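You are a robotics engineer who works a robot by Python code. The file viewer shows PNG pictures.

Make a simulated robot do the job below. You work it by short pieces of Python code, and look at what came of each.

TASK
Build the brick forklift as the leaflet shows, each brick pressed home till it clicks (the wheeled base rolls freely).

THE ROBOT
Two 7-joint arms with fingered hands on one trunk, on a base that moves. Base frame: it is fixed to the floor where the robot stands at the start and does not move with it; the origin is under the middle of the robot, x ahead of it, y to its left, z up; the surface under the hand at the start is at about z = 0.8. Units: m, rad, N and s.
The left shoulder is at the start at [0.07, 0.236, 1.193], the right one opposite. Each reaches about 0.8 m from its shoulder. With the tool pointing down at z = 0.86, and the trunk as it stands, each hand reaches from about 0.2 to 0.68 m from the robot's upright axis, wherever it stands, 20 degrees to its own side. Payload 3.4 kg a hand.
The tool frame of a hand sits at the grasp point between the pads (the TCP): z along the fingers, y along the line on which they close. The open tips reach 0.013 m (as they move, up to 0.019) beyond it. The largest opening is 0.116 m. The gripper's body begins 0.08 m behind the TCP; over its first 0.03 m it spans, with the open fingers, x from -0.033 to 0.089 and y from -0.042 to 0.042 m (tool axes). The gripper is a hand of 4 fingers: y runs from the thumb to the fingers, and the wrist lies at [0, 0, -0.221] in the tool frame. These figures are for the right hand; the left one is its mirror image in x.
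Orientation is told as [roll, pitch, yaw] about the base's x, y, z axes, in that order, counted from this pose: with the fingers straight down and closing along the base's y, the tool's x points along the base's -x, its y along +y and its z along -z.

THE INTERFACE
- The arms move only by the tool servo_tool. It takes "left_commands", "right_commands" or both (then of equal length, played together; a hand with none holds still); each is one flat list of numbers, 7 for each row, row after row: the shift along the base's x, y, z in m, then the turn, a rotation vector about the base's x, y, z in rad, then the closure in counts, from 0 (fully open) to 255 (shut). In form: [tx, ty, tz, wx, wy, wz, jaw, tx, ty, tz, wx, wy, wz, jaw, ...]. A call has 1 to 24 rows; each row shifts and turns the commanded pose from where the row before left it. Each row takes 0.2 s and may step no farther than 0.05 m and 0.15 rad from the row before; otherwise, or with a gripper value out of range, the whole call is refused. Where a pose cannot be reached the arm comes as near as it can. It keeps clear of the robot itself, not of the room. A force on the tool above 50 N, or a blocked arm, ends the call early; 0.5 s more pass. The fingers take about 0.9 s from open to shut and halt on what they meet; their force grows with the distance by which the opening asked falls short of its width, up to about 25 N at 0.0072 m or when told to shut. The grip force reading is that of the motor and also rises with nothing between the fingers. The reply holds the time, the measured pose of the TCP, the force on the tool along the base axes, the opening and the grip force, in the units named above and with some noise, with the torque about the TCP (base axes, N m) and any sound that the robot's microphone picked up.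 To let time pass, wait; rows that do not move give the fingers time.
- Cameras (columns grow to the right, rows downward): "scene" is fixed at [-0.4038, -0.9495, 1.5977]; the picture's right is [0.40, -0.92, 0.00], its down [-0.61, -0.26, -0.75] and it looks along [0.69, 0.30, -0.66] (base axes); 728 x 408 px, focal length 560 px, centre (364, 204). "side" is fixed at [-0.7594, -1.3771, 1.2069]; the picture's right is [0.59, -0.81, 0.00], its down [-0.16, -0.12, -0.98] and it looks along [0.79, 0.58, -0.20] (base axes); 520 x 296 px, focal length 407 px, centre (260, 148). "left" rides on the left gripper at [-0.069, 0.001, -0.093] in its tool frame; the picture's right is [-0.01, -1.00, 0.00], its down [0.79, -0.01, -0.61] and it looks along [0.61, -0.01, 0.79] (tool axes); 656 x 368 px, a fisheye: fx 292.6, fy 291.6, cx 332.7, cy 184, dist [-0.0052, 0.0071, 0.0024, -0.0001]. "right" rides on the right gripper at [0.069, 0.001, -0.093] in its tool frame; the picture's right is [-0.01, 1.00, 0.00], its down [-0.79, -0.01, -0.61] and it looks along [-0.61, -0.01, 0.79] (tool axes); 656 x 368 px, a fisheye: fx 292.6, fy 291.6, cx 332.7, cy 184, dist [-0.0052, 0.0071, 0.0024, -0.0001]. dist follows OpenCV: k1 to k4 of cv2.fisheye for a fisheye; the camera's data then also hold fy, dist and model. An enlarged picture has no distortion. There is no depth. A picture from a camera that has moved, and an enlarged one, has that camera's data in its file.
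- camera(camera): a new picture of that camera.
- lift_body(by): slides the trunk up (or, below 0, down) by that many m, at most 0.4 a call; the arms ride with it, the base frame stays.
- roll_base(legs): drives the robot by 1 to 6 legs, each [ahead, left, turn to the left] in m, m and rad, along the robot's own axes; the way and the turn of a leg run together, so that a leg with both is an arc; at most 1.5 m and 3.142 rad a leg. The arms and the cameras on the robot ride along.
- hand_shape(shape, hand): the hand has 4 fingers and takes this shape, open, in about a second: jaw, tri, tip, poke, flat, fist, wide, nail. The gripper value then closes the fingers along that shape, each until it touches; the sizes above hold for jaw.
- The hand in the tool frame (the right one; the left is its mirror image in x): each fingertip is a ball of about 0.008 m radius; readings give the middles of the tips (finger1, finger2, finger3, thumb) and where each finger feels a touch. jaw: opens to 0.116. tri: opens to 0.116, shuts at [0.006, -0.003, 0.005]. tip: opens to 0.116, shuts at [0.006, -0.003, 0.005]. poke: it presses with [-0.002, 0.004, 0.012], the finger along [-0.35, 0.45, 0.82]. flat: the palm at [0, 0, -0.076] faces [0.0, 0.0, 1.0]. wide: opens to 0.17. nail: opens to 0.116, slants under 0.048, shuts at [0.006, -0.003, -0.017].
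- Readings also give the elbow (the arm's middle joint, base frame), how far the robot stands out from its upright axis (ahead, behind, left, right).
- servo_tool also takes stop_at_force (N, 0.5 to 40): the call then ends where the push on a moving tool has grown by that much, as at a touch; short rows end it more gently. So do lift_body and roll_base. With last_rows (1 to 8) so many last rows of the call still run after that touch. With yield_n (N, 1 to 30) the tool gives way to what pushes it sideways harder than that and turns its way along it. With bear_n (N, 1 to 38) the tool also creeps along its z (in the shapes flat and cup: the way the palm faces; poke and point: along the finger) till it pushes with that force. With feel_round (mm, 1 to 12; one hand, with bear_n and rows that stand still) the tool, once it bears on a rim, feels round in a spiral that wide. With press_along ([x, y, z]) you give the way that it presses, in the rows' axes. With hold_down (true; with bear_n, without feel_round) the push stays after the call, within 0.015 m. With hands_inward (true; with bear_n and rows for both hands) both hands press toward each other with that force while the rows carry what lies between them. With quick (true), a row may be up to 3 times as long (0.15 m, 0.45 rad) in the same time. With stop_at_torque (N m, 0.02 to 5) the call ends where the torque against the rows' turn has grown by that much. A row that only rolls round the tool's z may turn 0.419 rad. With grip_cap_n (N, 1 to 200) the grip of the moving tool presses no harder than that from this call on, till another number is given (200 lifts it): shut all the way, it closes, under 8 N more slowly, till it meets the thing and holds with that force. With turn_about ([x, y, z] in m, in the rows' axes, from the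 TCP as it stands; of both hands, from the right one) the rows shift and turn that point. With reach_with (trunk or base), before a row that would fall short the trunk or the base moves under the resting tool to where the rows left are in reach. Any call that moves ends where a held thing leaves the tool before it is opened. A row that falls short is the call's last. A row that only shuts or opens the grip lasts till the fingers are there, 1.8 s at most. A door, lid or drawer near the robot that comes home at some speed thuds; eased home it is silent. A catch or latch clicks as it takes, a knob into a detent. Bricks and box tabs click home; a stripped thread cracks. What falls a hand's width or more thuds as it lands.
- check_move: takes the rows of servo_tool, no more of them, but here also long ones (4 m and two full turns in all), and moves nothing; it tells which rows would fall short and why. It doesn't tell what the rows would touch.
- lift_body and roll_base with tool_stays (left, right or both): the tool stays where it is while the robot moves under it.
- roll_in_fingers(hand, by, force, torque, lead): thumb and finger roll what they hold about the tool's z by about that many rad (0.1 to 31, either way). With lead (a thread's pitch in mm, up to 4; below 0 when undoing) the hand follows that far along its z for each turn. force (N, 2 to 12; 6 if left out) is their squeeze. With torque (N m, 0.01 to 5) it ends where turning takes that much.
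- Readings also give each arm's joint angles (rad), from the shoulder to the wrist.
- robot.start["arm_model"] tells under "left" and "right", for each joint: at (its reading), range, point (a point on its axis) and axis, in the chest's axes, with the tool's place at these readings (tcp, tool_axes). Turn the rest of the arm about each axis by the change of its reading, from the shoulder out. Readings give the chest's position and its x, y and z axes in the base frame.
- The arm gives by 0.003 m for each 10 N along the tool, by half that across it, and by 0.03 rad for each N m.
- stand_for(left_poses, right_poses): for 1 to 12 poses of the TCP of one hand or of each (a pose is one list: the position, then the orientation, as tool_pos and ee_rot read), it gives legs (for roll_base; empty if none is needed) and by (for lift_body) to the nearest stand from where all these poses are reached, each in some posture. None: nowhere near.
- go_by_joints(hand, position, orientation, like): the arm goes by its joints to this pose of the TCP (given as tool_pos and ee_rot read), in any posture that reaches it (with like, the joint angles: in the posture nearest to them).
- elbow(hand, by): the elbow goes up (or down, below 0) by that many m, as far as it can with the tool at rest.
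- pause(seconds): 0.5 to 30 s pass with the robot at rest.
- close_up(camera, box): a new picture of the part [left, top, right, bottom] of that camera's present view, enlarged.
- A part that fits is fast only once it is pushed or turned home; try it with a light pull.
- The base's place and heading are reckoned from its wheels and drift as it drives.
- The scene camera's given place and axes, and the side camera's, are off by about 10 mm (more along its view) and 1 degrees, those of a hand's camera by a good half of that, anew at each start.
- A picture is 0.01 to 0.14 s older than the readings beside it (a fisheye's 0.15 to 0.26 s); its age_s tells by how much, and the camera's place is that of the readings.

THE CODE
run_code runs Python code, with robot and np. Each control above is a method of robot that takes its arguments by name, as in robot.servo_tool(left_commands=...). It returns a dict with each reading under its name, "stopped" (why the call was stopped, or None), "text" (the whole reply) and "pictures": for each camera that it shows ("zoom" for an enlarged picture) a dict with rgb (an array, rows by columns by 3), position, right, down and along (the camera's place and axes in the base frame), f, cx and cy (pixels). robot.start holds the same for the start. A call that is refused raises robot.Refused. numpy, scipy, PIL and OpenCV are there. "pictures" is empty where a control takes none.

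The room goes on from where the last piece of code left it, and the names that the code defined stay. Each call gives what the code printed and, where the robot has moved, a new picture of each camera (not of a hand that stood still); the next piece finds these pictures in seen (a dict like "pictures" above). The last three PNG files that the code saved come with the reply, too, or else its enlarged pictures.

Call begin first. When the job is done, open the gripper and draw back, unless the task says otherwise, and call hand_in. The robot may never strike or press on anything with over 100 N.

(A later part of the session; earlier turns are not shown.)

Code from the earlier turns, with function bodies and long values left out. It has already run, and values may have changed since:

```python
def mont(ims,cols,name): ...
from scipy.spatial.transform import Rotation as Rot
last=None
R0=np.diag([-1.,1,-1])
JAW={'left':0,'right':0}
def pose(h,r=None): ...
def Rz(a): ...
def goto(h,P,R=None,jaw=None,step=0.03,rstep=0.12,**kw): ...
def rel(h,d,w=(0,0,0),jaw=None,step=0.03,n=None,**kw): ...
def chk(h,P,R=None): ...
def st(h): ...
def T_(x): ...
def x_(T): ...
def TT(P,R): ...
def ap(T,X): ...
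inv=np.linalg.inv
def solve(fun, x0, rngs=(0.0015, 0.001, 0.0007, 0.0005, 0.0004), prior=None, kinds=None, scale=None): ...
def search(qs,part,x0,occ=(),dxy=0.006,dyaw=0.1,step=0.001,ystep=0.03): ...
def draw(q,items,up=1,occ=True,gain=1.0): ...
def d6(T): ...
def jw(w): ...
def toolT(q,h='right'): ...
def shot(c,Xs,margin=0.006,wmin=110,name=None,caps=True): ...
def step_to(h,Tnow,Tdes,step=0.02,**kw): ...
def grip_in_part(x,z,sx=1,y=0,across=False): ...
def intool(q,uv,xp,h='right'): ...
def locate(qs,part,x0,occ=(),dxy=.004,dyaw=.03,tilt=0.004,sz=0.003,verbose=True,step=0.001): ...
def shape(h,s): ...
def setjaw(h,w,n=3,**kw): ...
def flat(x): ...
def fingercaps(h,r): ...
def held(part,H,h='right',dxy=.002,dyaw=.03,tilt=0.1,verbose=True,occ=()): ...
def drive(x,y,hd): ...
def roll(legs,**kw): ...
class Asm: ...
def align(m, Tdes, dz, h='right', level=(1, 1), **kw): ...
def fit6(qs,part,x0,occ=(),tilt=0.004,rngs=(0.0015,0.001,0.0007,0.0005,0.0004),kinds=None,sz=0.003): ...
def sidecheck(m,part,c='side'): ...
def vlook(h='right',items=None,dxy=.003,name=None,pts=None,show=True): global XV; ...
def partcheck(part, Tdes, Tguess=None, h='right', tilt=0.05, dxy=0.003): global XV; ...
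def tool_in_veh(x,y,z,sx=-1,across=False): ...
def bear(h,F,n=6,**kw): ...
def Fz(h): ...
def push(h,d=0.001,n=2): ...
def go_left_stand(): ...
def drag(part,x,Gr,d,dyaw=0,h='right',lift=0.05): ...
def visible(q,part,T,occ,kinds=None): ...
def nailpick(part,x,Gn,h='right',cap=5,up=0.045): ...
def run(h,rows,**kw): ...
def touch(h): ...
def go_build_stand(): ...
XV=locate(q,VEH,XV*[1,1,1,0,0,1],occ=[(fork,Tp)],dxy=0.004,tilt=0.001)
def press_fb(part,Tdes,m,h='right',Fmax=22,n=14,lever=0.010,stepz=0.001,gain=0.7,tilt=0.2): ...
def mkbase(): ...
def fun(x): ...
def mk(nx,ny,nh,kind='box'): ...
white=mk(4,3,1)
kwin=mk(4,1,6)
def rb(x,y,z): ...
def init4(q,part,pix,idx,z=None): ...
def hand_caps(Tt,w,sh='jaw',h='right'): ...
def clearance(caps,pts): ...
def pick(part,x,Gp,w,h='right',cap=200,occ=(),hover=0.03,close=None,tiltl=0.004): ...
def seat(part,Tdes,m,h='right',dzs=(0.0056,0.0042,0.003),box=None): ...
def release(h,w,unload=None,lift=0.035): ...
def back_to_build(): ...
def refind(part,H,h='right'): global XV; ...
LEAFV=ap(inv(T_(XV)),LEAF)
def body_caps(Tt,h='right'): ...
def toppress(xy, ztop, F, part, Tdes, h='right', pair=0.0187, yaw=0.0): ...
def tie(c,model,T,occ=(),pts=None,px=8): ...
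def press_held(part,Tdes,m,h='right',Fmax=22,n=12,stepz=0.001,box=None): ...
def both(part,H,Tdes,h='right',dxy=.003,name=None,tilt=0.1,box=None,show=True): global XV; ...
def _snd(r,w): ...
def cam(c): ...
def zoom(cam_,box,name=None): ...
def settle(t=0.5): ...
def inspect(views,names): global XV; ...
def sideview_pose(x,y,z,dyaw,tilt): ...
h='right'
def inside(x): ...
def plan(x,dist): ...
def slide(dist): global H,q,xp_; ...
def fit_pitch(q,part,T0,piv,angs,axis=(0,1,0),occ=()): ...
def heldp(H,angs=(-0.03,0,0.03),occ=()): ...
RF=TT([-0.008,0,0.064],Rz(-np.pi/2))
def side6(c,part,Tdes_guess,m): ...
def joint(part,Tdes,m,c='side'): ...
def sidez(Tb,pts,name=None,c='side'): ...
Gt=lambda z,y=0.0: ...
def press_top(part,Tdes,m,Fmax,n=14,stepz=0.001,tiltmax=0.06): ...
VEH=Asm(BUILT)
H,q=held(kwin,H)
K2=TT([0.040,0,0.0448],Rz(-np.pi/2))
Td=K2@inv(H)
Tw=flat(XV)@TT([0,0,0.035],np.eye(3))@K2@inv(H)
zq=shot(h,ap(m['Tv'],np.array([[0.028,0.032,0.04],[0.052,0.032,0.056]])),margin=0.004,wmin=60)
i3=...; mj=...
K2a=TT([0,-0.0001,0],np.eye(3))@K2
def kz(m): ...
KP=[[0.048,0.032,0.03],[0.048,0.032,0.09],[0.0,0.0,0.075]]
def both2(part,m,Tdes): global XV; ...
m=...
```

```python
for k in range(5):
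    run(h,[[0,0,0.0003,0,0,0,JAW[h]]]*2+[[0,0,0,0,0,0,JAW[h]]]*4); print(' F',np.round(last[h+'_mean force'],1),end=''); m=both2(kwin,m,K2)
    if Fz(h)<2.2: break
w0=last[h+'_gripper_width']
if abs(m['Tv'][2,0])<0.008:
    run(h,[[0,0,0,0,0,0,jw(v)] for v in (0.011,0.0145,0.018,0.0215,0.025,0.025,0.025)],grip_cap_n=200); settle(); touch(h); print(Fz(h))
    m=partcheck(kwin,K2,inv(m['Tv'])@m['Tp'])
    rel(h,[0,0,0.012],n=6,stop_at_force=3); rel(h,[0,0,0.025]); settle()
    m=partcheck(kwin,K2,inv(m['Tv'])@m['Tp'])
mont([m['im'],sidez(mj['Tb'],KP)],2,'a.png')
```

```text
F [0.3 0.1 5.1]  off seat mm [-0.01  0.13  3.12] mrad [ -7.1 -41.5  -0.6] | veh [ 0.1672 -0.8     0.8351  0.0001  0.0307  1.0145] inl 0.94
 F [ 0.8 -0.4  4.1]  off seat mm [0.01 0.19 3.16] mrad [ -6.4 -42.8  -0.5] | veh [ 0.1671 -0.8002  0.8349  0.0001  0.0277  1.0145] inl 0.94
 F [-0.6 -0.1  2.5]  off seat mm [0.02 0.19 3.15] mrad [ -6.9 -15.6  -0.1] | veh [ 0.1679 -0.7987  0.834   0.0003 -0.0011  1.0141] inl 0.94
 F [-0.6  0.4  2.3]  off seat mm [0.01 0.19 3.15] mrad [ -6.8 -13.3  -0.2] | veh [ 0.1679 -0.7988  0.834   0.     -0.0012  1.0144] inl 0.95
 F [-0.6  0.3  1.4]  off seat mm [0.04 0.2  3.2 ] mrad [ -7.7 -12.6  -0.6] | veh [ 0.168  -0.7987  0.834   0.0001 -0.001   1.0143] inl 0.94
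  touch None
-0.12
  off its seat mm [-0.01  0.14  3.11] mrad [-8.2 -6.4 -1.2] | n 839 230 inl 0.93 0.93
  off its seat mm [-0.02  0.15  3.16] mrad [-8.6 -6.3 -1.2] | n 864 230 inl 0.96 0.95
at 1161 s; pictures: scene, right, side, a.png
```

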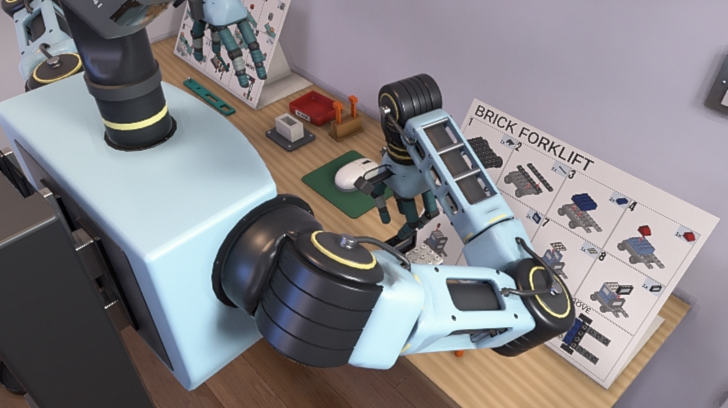

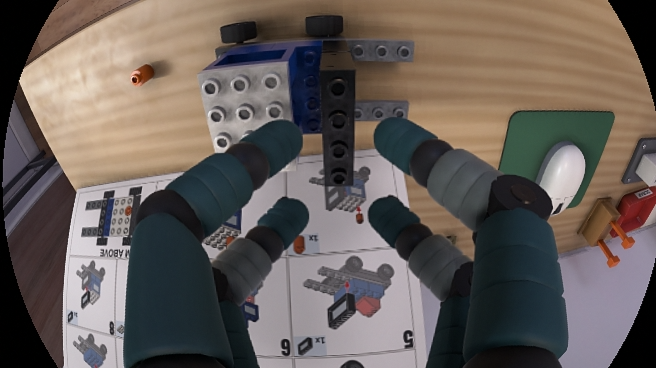

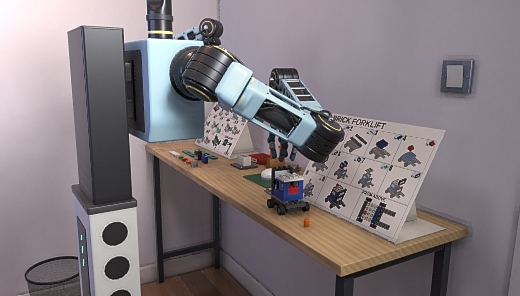

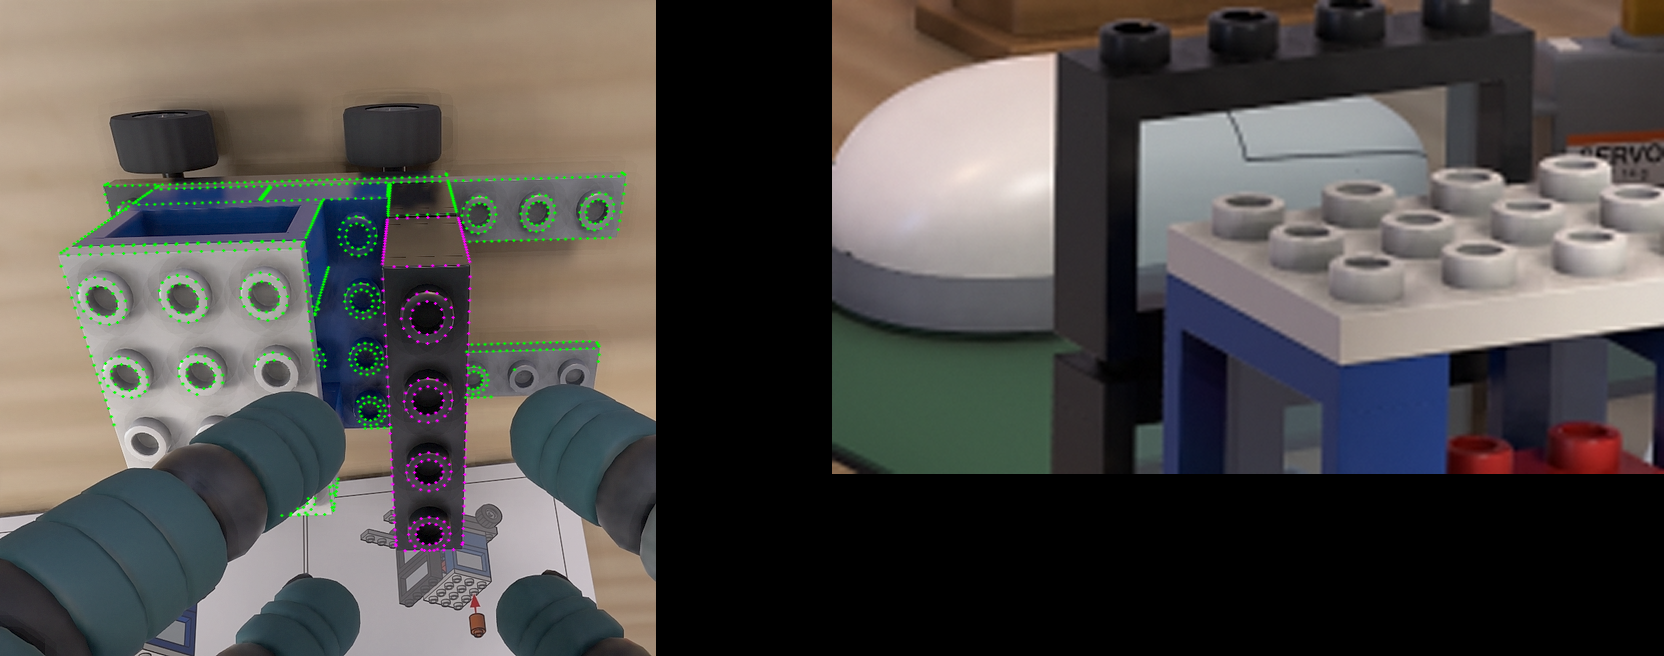

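```python
BT=np.array([0.019,0,0.0045]); AT=np.array([-0.019,0,0.0045])
def Gc(xb,zb,phi,y=0.0):
    R=R0@Rot.from_rotvec([0,-phi,0]).as_matrix(); return TT(np.array([xb,y,zb])-R@BT,R)
G=Gc(0.0055,0.082,0.53); print(ap(G,AT),ap(G,BT), clearance(hand_caps(G,0.0)+body_caps(G),LEAFV))
Td=m['Tv']@Gc(0.0055,0.082+0.025,0.53)
rel(h,[0,0,0.02]); 
t=chk(h,Td[:3,3]+[0,0,0.02],Td[:3,:3]); print(t[:300])
if t.startswith('every'):
    goto(h,Td[:3,3]+[0,0,0.02],Td[:3,:3],jaw=255,grip_cap_n=200); goto(h,Td[:3,3],step=0.008,stop_at_force=3); settle(); st(h); print(last['right_elbow'])
    m=partcheck(kwin,K2,inv(m['Tv'])@m['Tp']); Gn_=inv(m['Tv'])@m['Tt']; print('A',ap(Gn_,AT),'B',ap(Gn_,BT)); print(np.round(last['right_fingertips'],4))
KP2=[[0.048,0.032,0.035],[0.048,0.032,0.11],[-0.02,-0.01,0.075]]
mont([m['im'],sidez(mj['Tb'],KP2)],2,'a.png')
```

```text
[0.0383 0.     0.1012] [0.0055 0.     0.082 ] [131.4 178.  140.  186.6 115.9 113.9 107.3 105.3 148.2 150. ]
  > right hand out of reach, approached as far as the arm can: row 1 (row 1: joint 6, 7 at its end (1 is at the shoulder); short by 0.018 m and 0.0 rad)
every row is in reach
right fingertips at the last pose, as now bent (base frame): [[0.153, -0.784, 0.959], [0.171, -0.756, 0.979], [0.205, -0.778, 0.979], [0.188, -0.805, 0.96]]
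right P [ 0.177  -0.7831  0.9554] rpy [-0.002 -0.534  1.012] F [-0.31, 0.06, 0.0] M [-0.02, 0.0, 0.01] w 0.0001 gf 24.9
[-0.1299, -1.0506, 1.0916]
  off its seat mm [0.34 0.21 2.81] mrad [-7.7 -6.3  8.5] | n 400 38 inl 0.94 0.97
A [0.0383 0.0007 0.1269] B [0.0055 0.0004 0.1077]
[[ 0.0186  0.0073  0.0053]
 [-0.0188  0.0053  0.0022]
 [-0.0188 -0.0049  0.0039]
 [ 0.0186 -0.0023  0.0042]]
at 1167 s; pictures: scene, right, side, a.png
```

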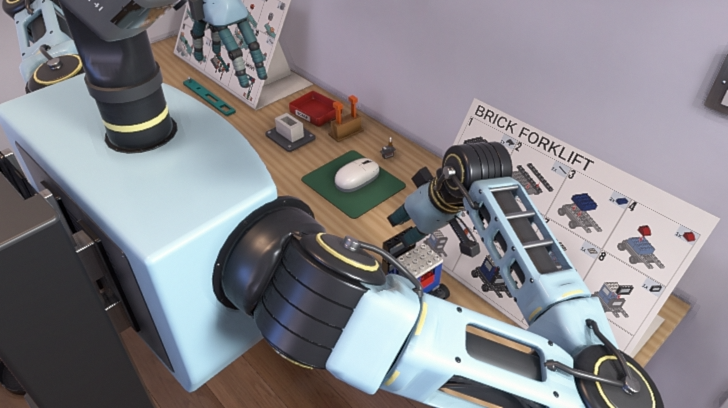

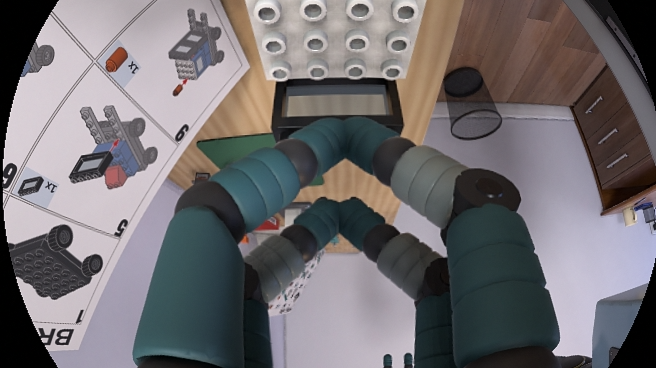

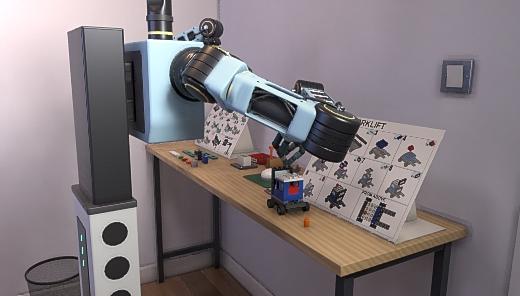

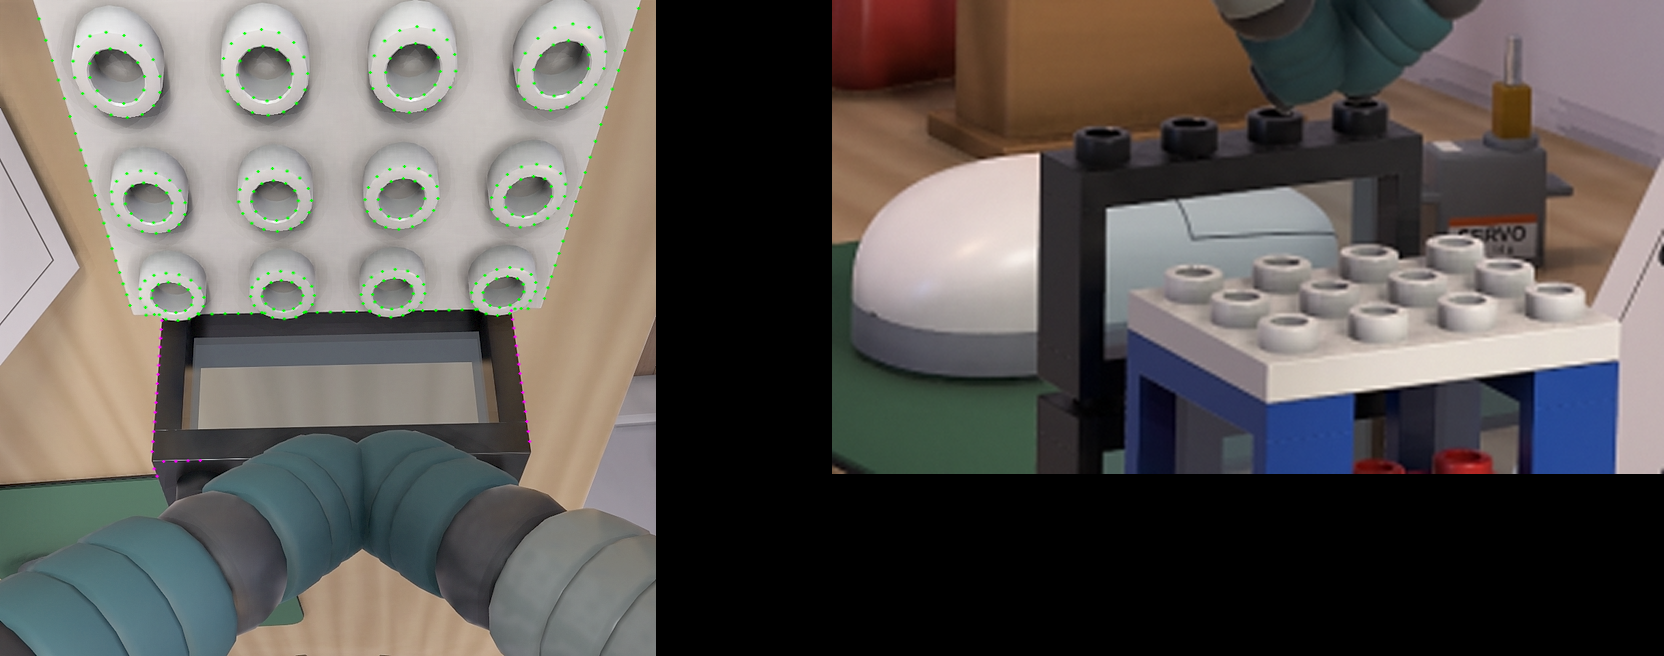

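```python
def AB(m):
    G=inv(m['Tv'])@m['Tt']; ft=np.array(last['right_fingertips']); A=ap(G,ft[[1,2]].mean(0)); B=ap(G,ft[[0,3]].mean(0))
    phi=np.arcsin(-G[2,0]); print('   A',(A*1000).round(1),'B',(B*1000).round(1),'phi %.3f'%phi,'nose %.0f'%(-m['Tv'][2,0]*1000),'F',np.round(last[h+'_mean force'],1),'M',last[h+'_moment']); return A,B,phi
step_to(h,m['Tt'],m['Tv']@Gc(0.006,0.082+0.006,0.52,y=-0.0005),step=0.004,stop_at_force=2); settle()
m=partcheck(kwin,K2,inv(m['Tv'])@m['Tp']); AB(m)
step_to(h,m['Tt'],m['Tv']@Gc(0.006,0.082+0.003,0.52,y=-0.0005),step=0.002,stop_at_force=2); settle()
m=partcheck(kwin,K2,inv(m['Tv'])@m['Tp']); AB(m); i1=sidez(mj['Tb'],KP2)
rel(h,[0,0,-0.006],n=12,stop_at_force=2.0); settle(); touch(h)
m=partcheck(kwin,K2,inv(m['Tv'])@m['Tp']); AB(m)
mont([m['im'],i1,sidez(mj['Tb'],KP2)],2,'a.png')
```

```text
move mm [  1.2016   0.0281 -19.8257] mrad [-8.3657  6.704  -5.7808]
  off its seat mm [0.18 0.15 2.77] mrad [-8.2  4.3  5.2] | n 511 70 inl 0.79 0.83
   A [ 38.4  -0.  108. ] B [ 6.7  2.3 88. ] phi 0.518 nose -4 F [-0.1 -0.1 -0.2] M [0.0, -0.01, -0.02]
  move mm [ 0.1283 -0.3902 -2.9536] mrad [ 2.2203 -0.2231  3.1232]
  off its seat mm [0.18 0.39 2.87] mrad [-3.3  5.5 15.7] | n 461 82 inl 0.75 0.85
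   A [ 37.7  -0.7 105. ] B [ 6.1  1.7 85. ] phi 0.519 nose -3 F [0.1 0.1 0. ] M [0.03, 0.0, -0.02]
  STOPPED stopped in row 7 (right hand): the force on the tool changed by as much as was asked; the commanded pose now l
  touch None
  off its seat mm [0.15 0.19 2.89] mrad [-8.8  4.4 14.5] | n 472 87 inl 0.76 0.84
   A [ 37.7  -0.6 103.4] B [ 6.1  1.8 83.4] phi 0.518 nose -5 F [-0.1  0.1  1.6] M [0.01, 0.01, -0.01]
at 1173 s; pictures: scene, right, side, a.png
```

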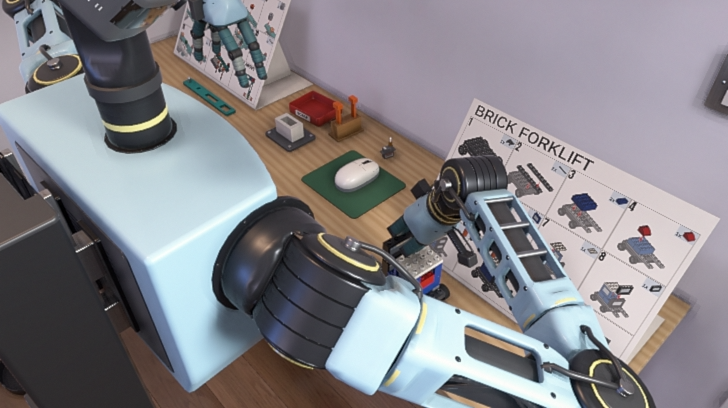

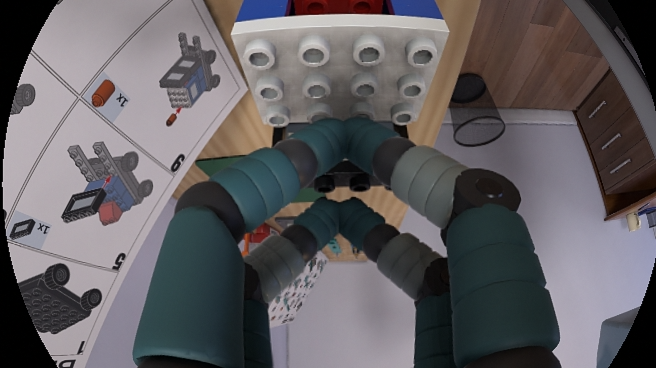

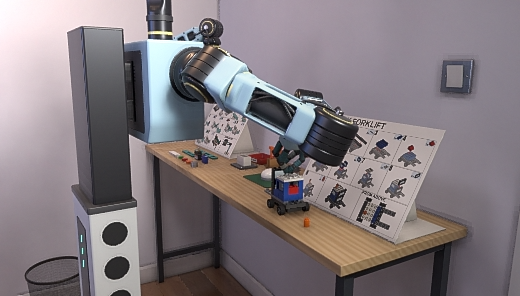

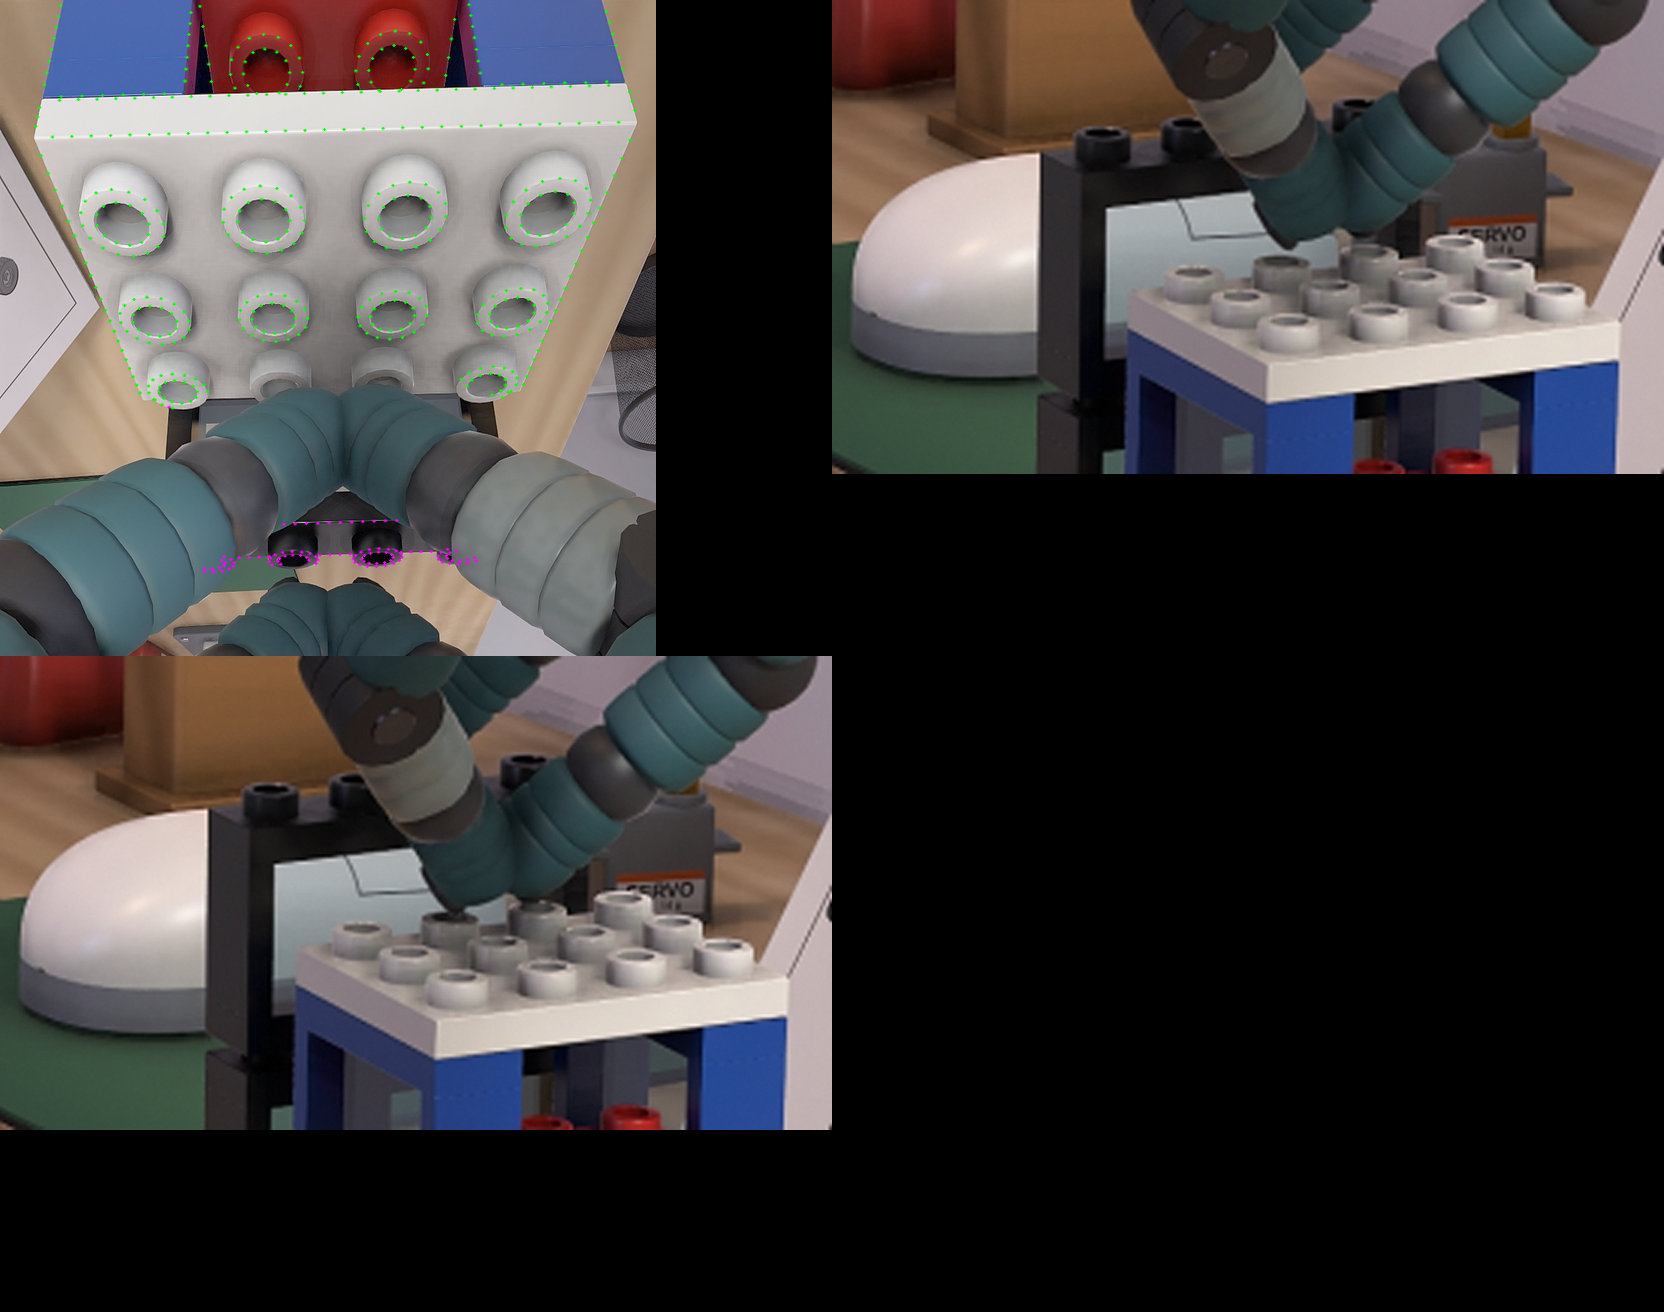

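```python
rel(h,[0,0,0.002],n=3); settle(); m=partcheck(kwin,K2,inv(m['Tv'])@m['Tp']); AB(m)
for it in range(2):
    step_to(h,m['Tt'],m['Tv']@Gc(0.0050,0.0848,0.445,y=-0.001),step=0.001); settle(0.8)
    m=partcheck(kwin,K2,inv(m['Tv'])@m['Tp']); AB(m)
def az(m):
    zq=shot(h,ap(m['Tv'],np.array([[0.04,0.018,0.08],[0.04,-0.018,0.105]])),margin=0.003,wmin=60); return draw(zq,[],gain=1.8)
i0=az(m)
for k in range(8):
    r=run(h,[[0,0,-0.0004,0,0,0,JAW[h]]]*2+[[0,0,0,0,0,0,JAW[h]]]*4)
    m=partcheck(kwin,K2,inv(m['Tv'])@m['Tp']); AB(m)
    if Fz(h)>6: break
touch(h)
mont([i0,az(m),sidez(mj['Tb'],KP2)],2,'a.png')
```

```text
off its seat mm [-0.12  0.23  2.95] mrad [-7.9  5.9 13.7] | n 466 86 inl 0.77 0.81
   A [ 38.   -0.5 105.3] B [ 6.3  1.9 85.3] phi 0.518 nose -6 F [-0.  -0.1  0.1] M [-0.01, 0.01, 0.01]
  move mm [ 0.3224 -0.0892 -1.596 ] mrad [-61.5711  39.8178   3.353 ]
  off its seat mm [-0.57  0.37  3.05] mrad [-4.1  9.1 10.5] | n 476 89 inl 0.77 0.89
   A [ 38.5  -1.  102.7] B [ 5.5  1.3 85. ] phi 0.446 nose -5 F [ 0.2 -0.  -0.1] M [0.02, 0.01, -0.02]
  move mm [-0.2169  0.104  -0.2596] mrad [-0.4821  0.7476  0.0296]
  off its seat mm [-0.65  0.49  3.13] mrad [-0.5  9.  16.3] | n 454 76 inl 0.77 0.87
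   A [ 38.9  -0.6 102.3] B [ 5.9  1.7 84.6] phi 0.446 nose -6 F [ 0.2 -0.3 -0. ] M [-0.01, -0.01, 0.02]
  off its seat mm [-0.94  0.26  3.25] mrad [-5.  10.8  7.5] | n 455 67 inl 0.75 0.87
   A [ 38.6  -0.9 101.8] B [ 5.6  1.4 84.1] phi 0.446 nose -6 F [-0.  -0.1 -0.1] M [-0.03, 0.0, -0.01]
  off its seat mm [-1.02  0.45  3.27] mrad [ 1.   9.9 22.4] | n 459 66 inl 0.75 0.83
   A [ 38.5  -0.9 101.2] B [ 5.5  1.4 83.5] phi 0.446 nose -5 F [0.4 0.2 0.4] M [0.02, -0.01, 0.01]
  off its seat mm [-1.07  0.58  3.31] mrad [ 2.5 10.4 29. ] | n 463 65 inl 0.74 0.86
   A [ 38.5  -0.9 101. ] B [ 5.5  1.4 83.4] phi 0.444 nose -5 F [-0.5  0.4  3.7] M [-0.02, 0.07, -0.03]
  off its seat mm [-1.16  0.7   3.27] mrad [ 5.1 13.1 35.5] | n 469 66 inl 0.76 0.88
   A [ 38.6  -0.7 100.8] B [ 5.   1.  83.8] phi 0.443 nose -6 F [ 0.6 -0.1  6.2] M [-0.07, 0.06, 0.0]
  touch None
at 1183 s; pictures: scene, right, side, a.png
```

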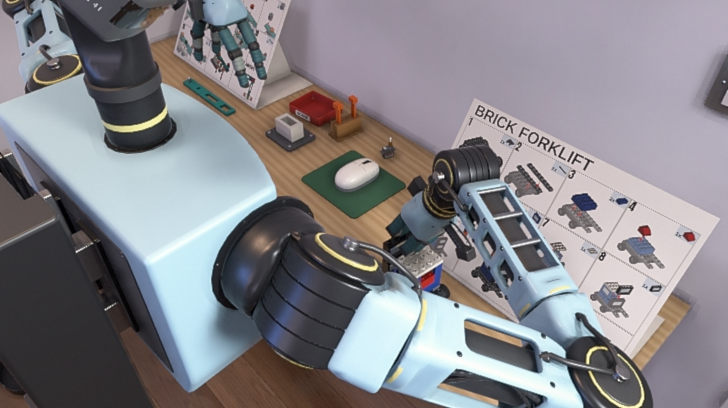

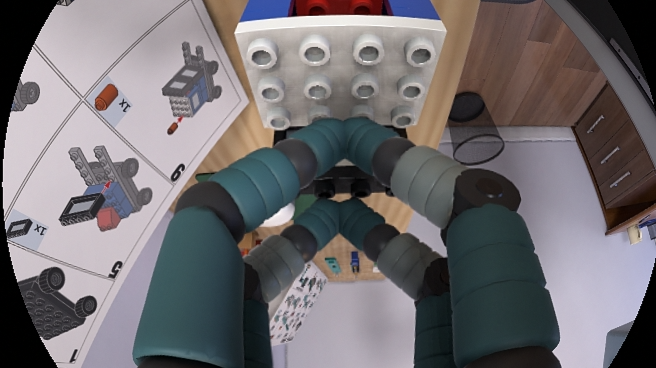

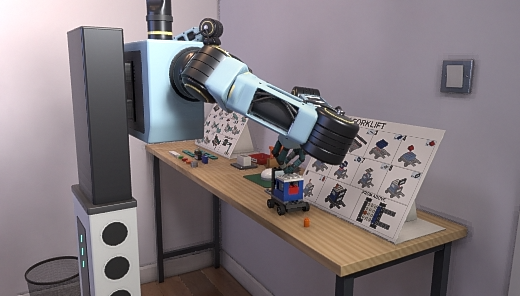

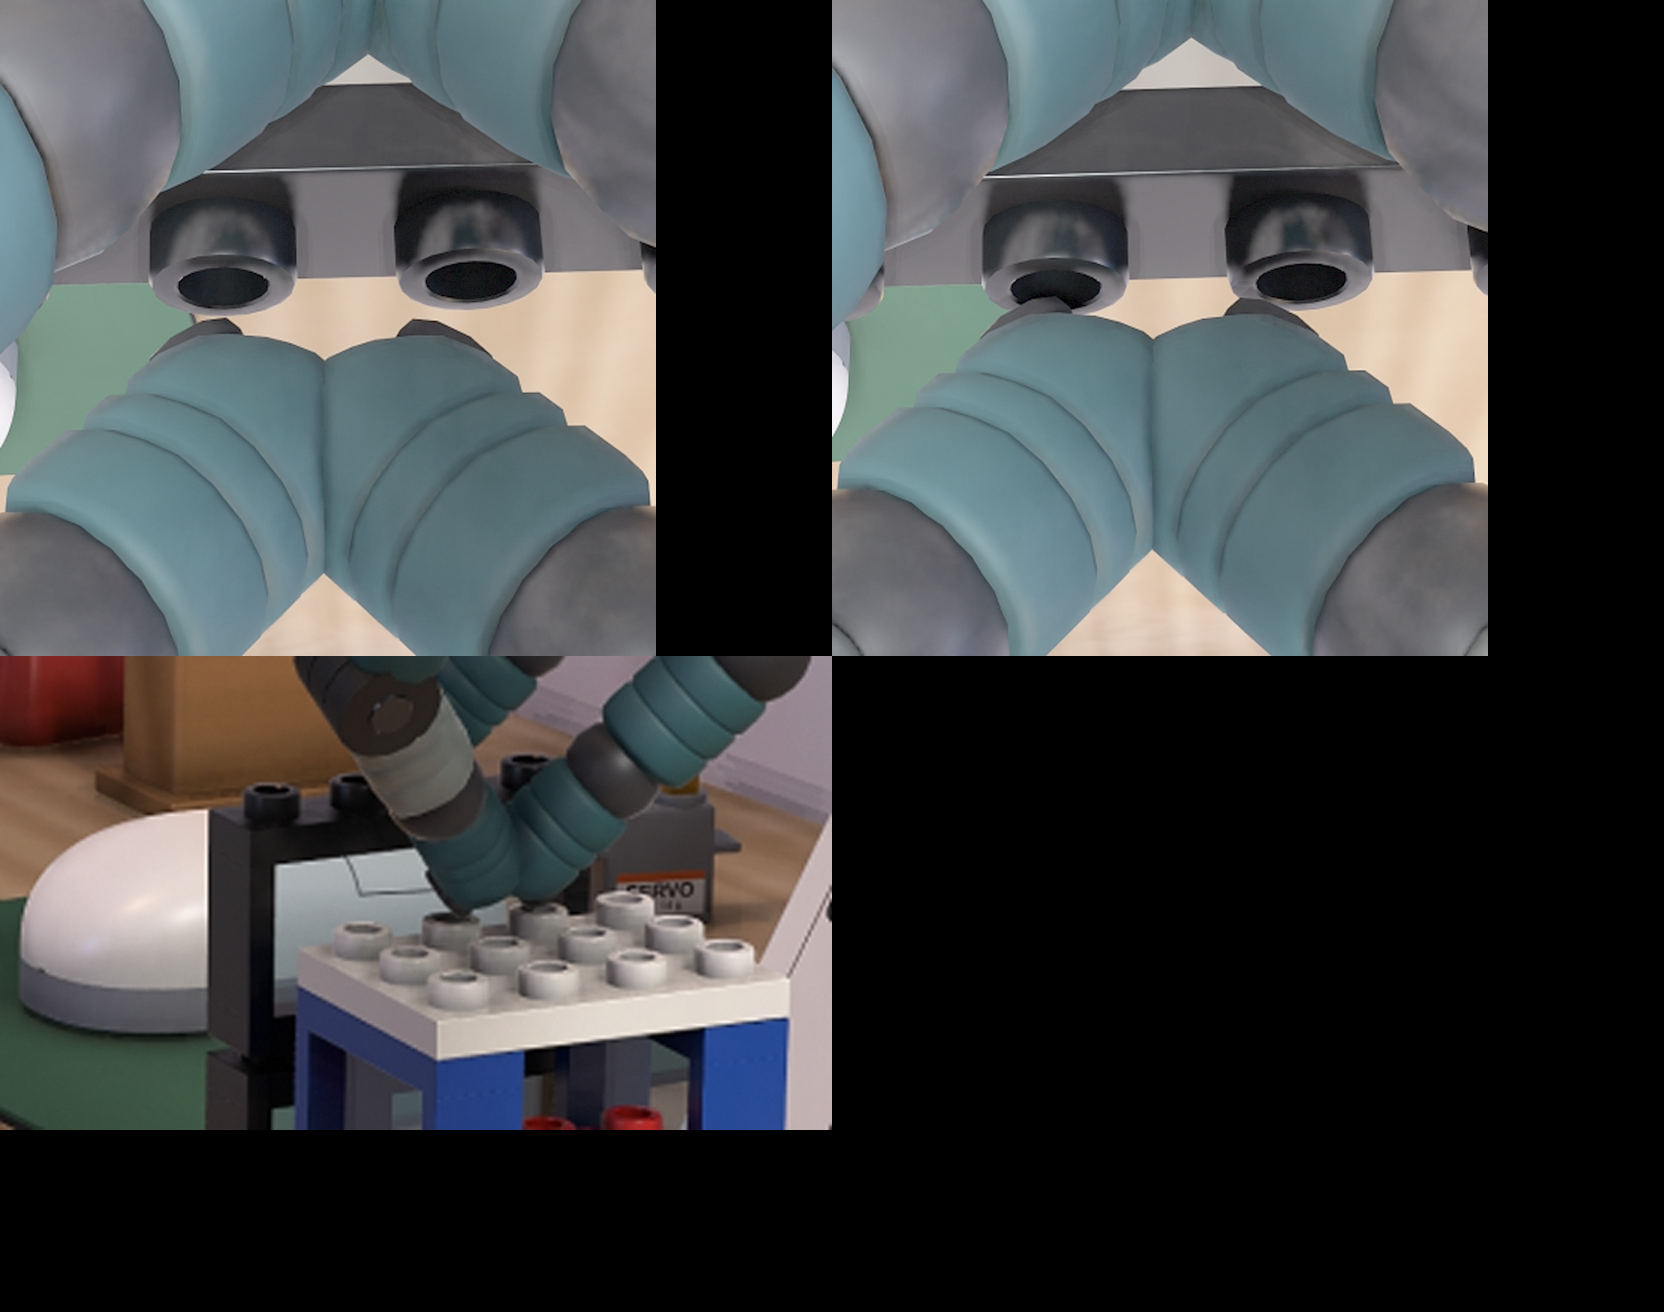

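```python
KS=dict(a=np.array([0.0031,-0.008,-0.006]))
def k2meas(m,first=False):
    global XV
    def A(a): return TT(K2[:3,3]+[0,0,a[0]],Rot.from_rotvec([a[1],a[2],0]).as_matrix()@K2[:3,:3])
    a0=KS['a']
    q=shot(h,ap(T_(XV),np.r_[ap(RF,white.X),ap(K2,kwin.X)]),margin=0.003)
    XV=locate(q,VEH,XV*[1,1,1,0,0,1],occ=[(kwin,T_(XV)@A(a0))],dxy=0.002,dyaw=.015,tilt=0.02,verbose=False)
    if first:
        mm=dict(m,Tv=T_(XV),Tp=T_(XV)@A(a0)); _,q2,Tb=side6('side',kwin,K2,mm); KS['xb']=x_(Tb)
    Tb=T_(KS['xb'])
    q2=shot('side',np.r_[ap(Tb,VEH.X),ap(Tb@K2,kwin.X)],wmin=60)
    xb=KS['xb']; xa=XV.copy()
    def fun(x):
        Ta=T_(x[3:9]); Tb=T_(x[9:15]); a=A(x[:3])
        return [(q,VEH,Ta,[(kwin,Ta@a)]),(q,kwin,Ta@a,[(VEH,Ta)]),(q2,VEH,Tb,[(kwin,Tb@a)]),(q2,kwin,Tb@a,[(VEH,Tb)])]
    x,i=solve(fun,np.r_[a0,xa,xb],rngs=(0.0015,0.001,0.0008,0.0006),prior=lambda x:np.r_[(x[1:3]-a0[1:])/0.05,(x[9:15]-xb)/np.array([.005,.005,.005,.02,.02,.02])])
    KS['a']=x[:3].copy(); XV=x[3:9].copy(); KS['xb']=x[9:15].copy(); Ta=T_(XV); Tb=T_(KS['xb']); a=A(x[:3])
    print('  K2 dz %.2f mm, roll %.0f lean %.0f mrad'%(x[0]*1000,x[1]*1000,x[2]*1000),'inl %.2f'%i['inl'],end='')
    return dict(q=q,Tt=toolT(q,h),Tv=Ta,Tp=Ta@a,im=draw(q,[(VEH,Ta),(kwin,Ta@a)],gain=1.4),im2=draw(q2,[(VEH,Tb),(kwin,Tb@a)],up=1.6,gain=1.3))
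def rock(m,dphi,dz):
    P=ap(m['Tv'],np.array([0.007,0,0.0745])); w=m['Tv'][:3,:3]@[0,dphi,0]; p=m['Tt'][:3,3]-P
    d=Rot.from_rotvec(w).apply(p)-p+[0,0,-dz]
    r=run(h,[[*(d/2),*(w/2),JAW[h]]]*2+[[0,0,0,0,0,0,JAW[h]]]*4); return 'click' in r['text'].lower()
m=k2meas(m,True); AB(m)
for k in range(6):
    c=rock(m,0.011,0.001 if Fz(h)<14 else 0); m=k2meas(m); AB(m)
    if c or abs(KS['a'][2])>0.04 or -m['Tv'][2,0]>0.015: break
mont([m['im'],m['im2'],az(m),sidez(mj['Tb'],KP2)],2,'a.png')
```

```text
tied side n 1199 med 0.73 inl 0.61
  side fit [ 0.0295  0.0186 -0.0102  0.0062 -0.0005  0.0207] 0.3876319555117594 0.8589181286549707
  K2 dz 3.25 mm, roll -13 lean -8 mrad inl 0.82   A [ 38.6  -0.6 100.9] B [ 5.   1.1 83.9] phi 0.444 nose -5 F [ 0.6 -0.1  6.2] M [-0.07, 0.06, 0.0]
  K2 dz 3.24 mm, roll -14 lean -9 mrad inl 0.81   A [ 38.8  -0.8 100.5] B [ 5.   1.  83.8] phi 0.435 nose -6 F [ 0.2 -0.1  6.6] M [-0.05, 0.08, 0.02]
  K2 dz 3.15 mm, roll -11 lean -5 mrad inl 0.82   A [ 39.1  -0.9 100.2] B [ 5.1  0.7 83.9] phi 0.423 nose -6 F [-0.6  0.3  9.4] M [-0.01, 0.01, -0.05]
  K2 dz 3.16 mm, roll -11 lean -9 mrad inl 0.81   A [39.3 -1.  99.9] B [ 5.2  0.7 83.9] phi 0.416 nose -8 F [ 0.7 -0.8 11.8] M [0.05, 0.03, -0.05]
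  K2 dz 2.94 mm, roll -12 lean -5 mrad inl 0.82   A [39.4 -0.3 99.2] B [ 5.2  0.7 83.8] phi 0.408 nose -6 F [ 0.3 -0.1 17. ] M [0.03, 0.02, -0.08]
  K2 dz 2.38 mm, roll -7 lean 8 mrad inl 0.72   A [36.5 -1.3 96. ] B [ 1.5 -0.1 81.5] phi 0.387 nose -16 F [ 0.7 -0.3 11.1] M [0.1, -0.12, -0.01]
  K2 dz 2.06 mm, roll -9 lean -5 mrad inl 0.77   A [32.8 -1.4 96.1] B [-2.3 -0.1 81.7] phi 0.384 nose -8 F [ 1.2 -0.4 13.7] M [0.14, -0.16, -0.02]
at 1191 s; pictures: scene, right, side, a.png
```

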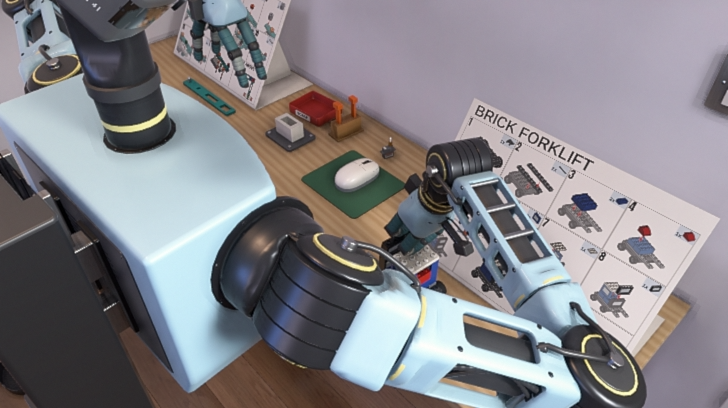

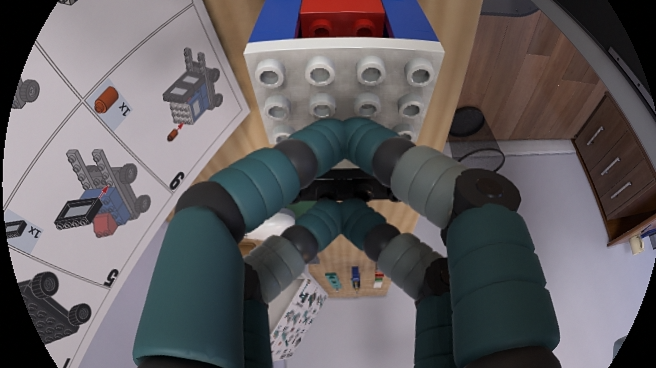

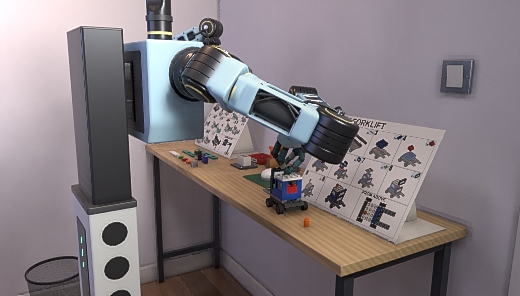

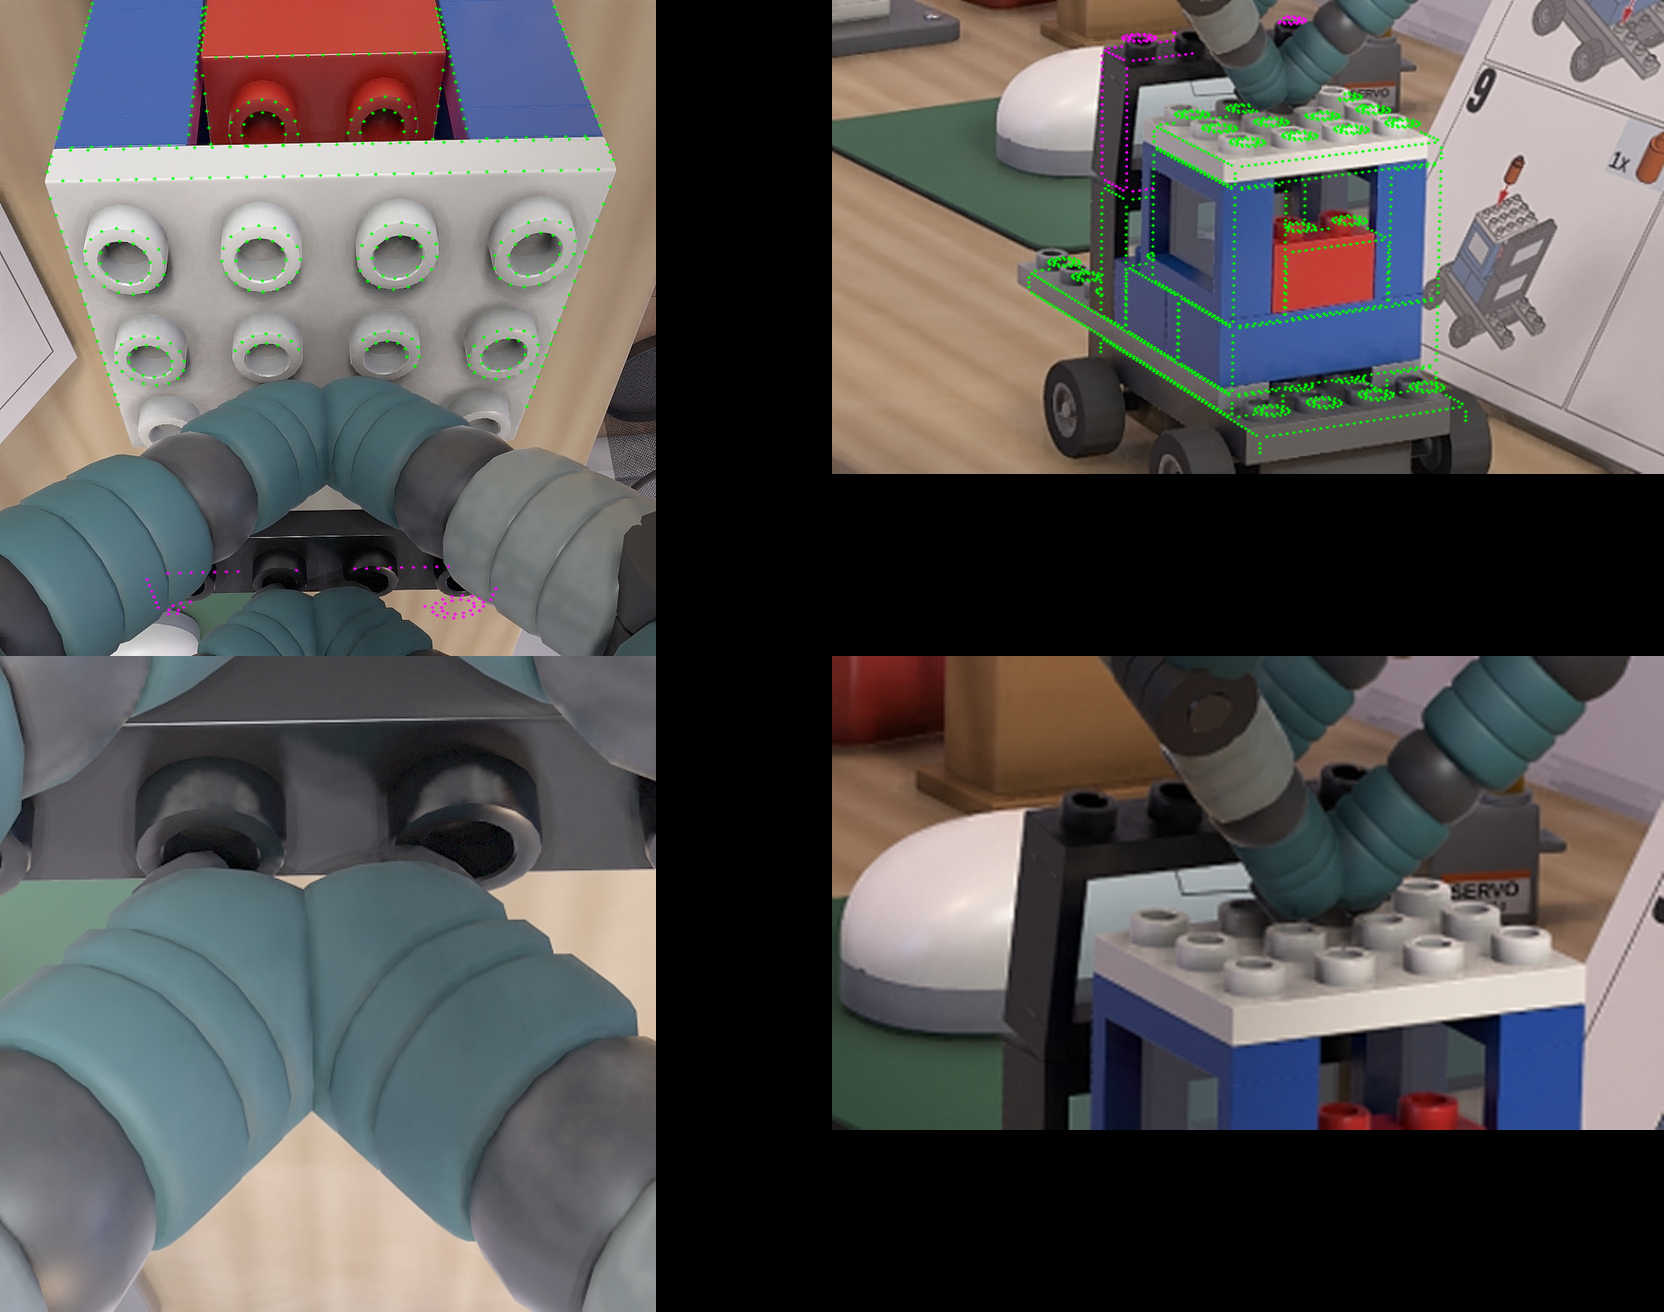

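```python
ims=[]
for k in range(12):
    run(h,[[0,0,0.0005,0,0,0,JAW[h]]]*2+[[0,0,0,0,0,0,JAW[h]]]*3); print(np.round(last[h+'_mean force'],1),last[h+'_moment'])
    if k==2: ims.append(sidez(mj['Tb'],KP2))
    if Fz(h)<0.5: break
ims.append(sidez(mj['Tb'],KP2))
rel(h,[0,0,0.004],n=4); rel(h,[0,0,0.016],n=4); settle(); ims.append(sidez(mj['Tb'],KP2))
mont(ims,2,'a.png')
```

```text
[ 1.7 -1.2 11.5] [0.09, -0.17, -0.03]
[ 1.  -0.7  9.4] [0.11, -0.12, -0.03]
[ 1.4 -0.6  7. ] [0.06, -0.08, -0.02]
[-0.4  0.4  4.6] [0.08, -0.06, 0.02]
[ 0.5 -0.6  2.1] [0.02, 0.0, -0.01]
[-0.1 -0.1  0.4] [-0.01, -0.03, -0.02]
at 1200 s; pictures: scene, right, side, a.png
```

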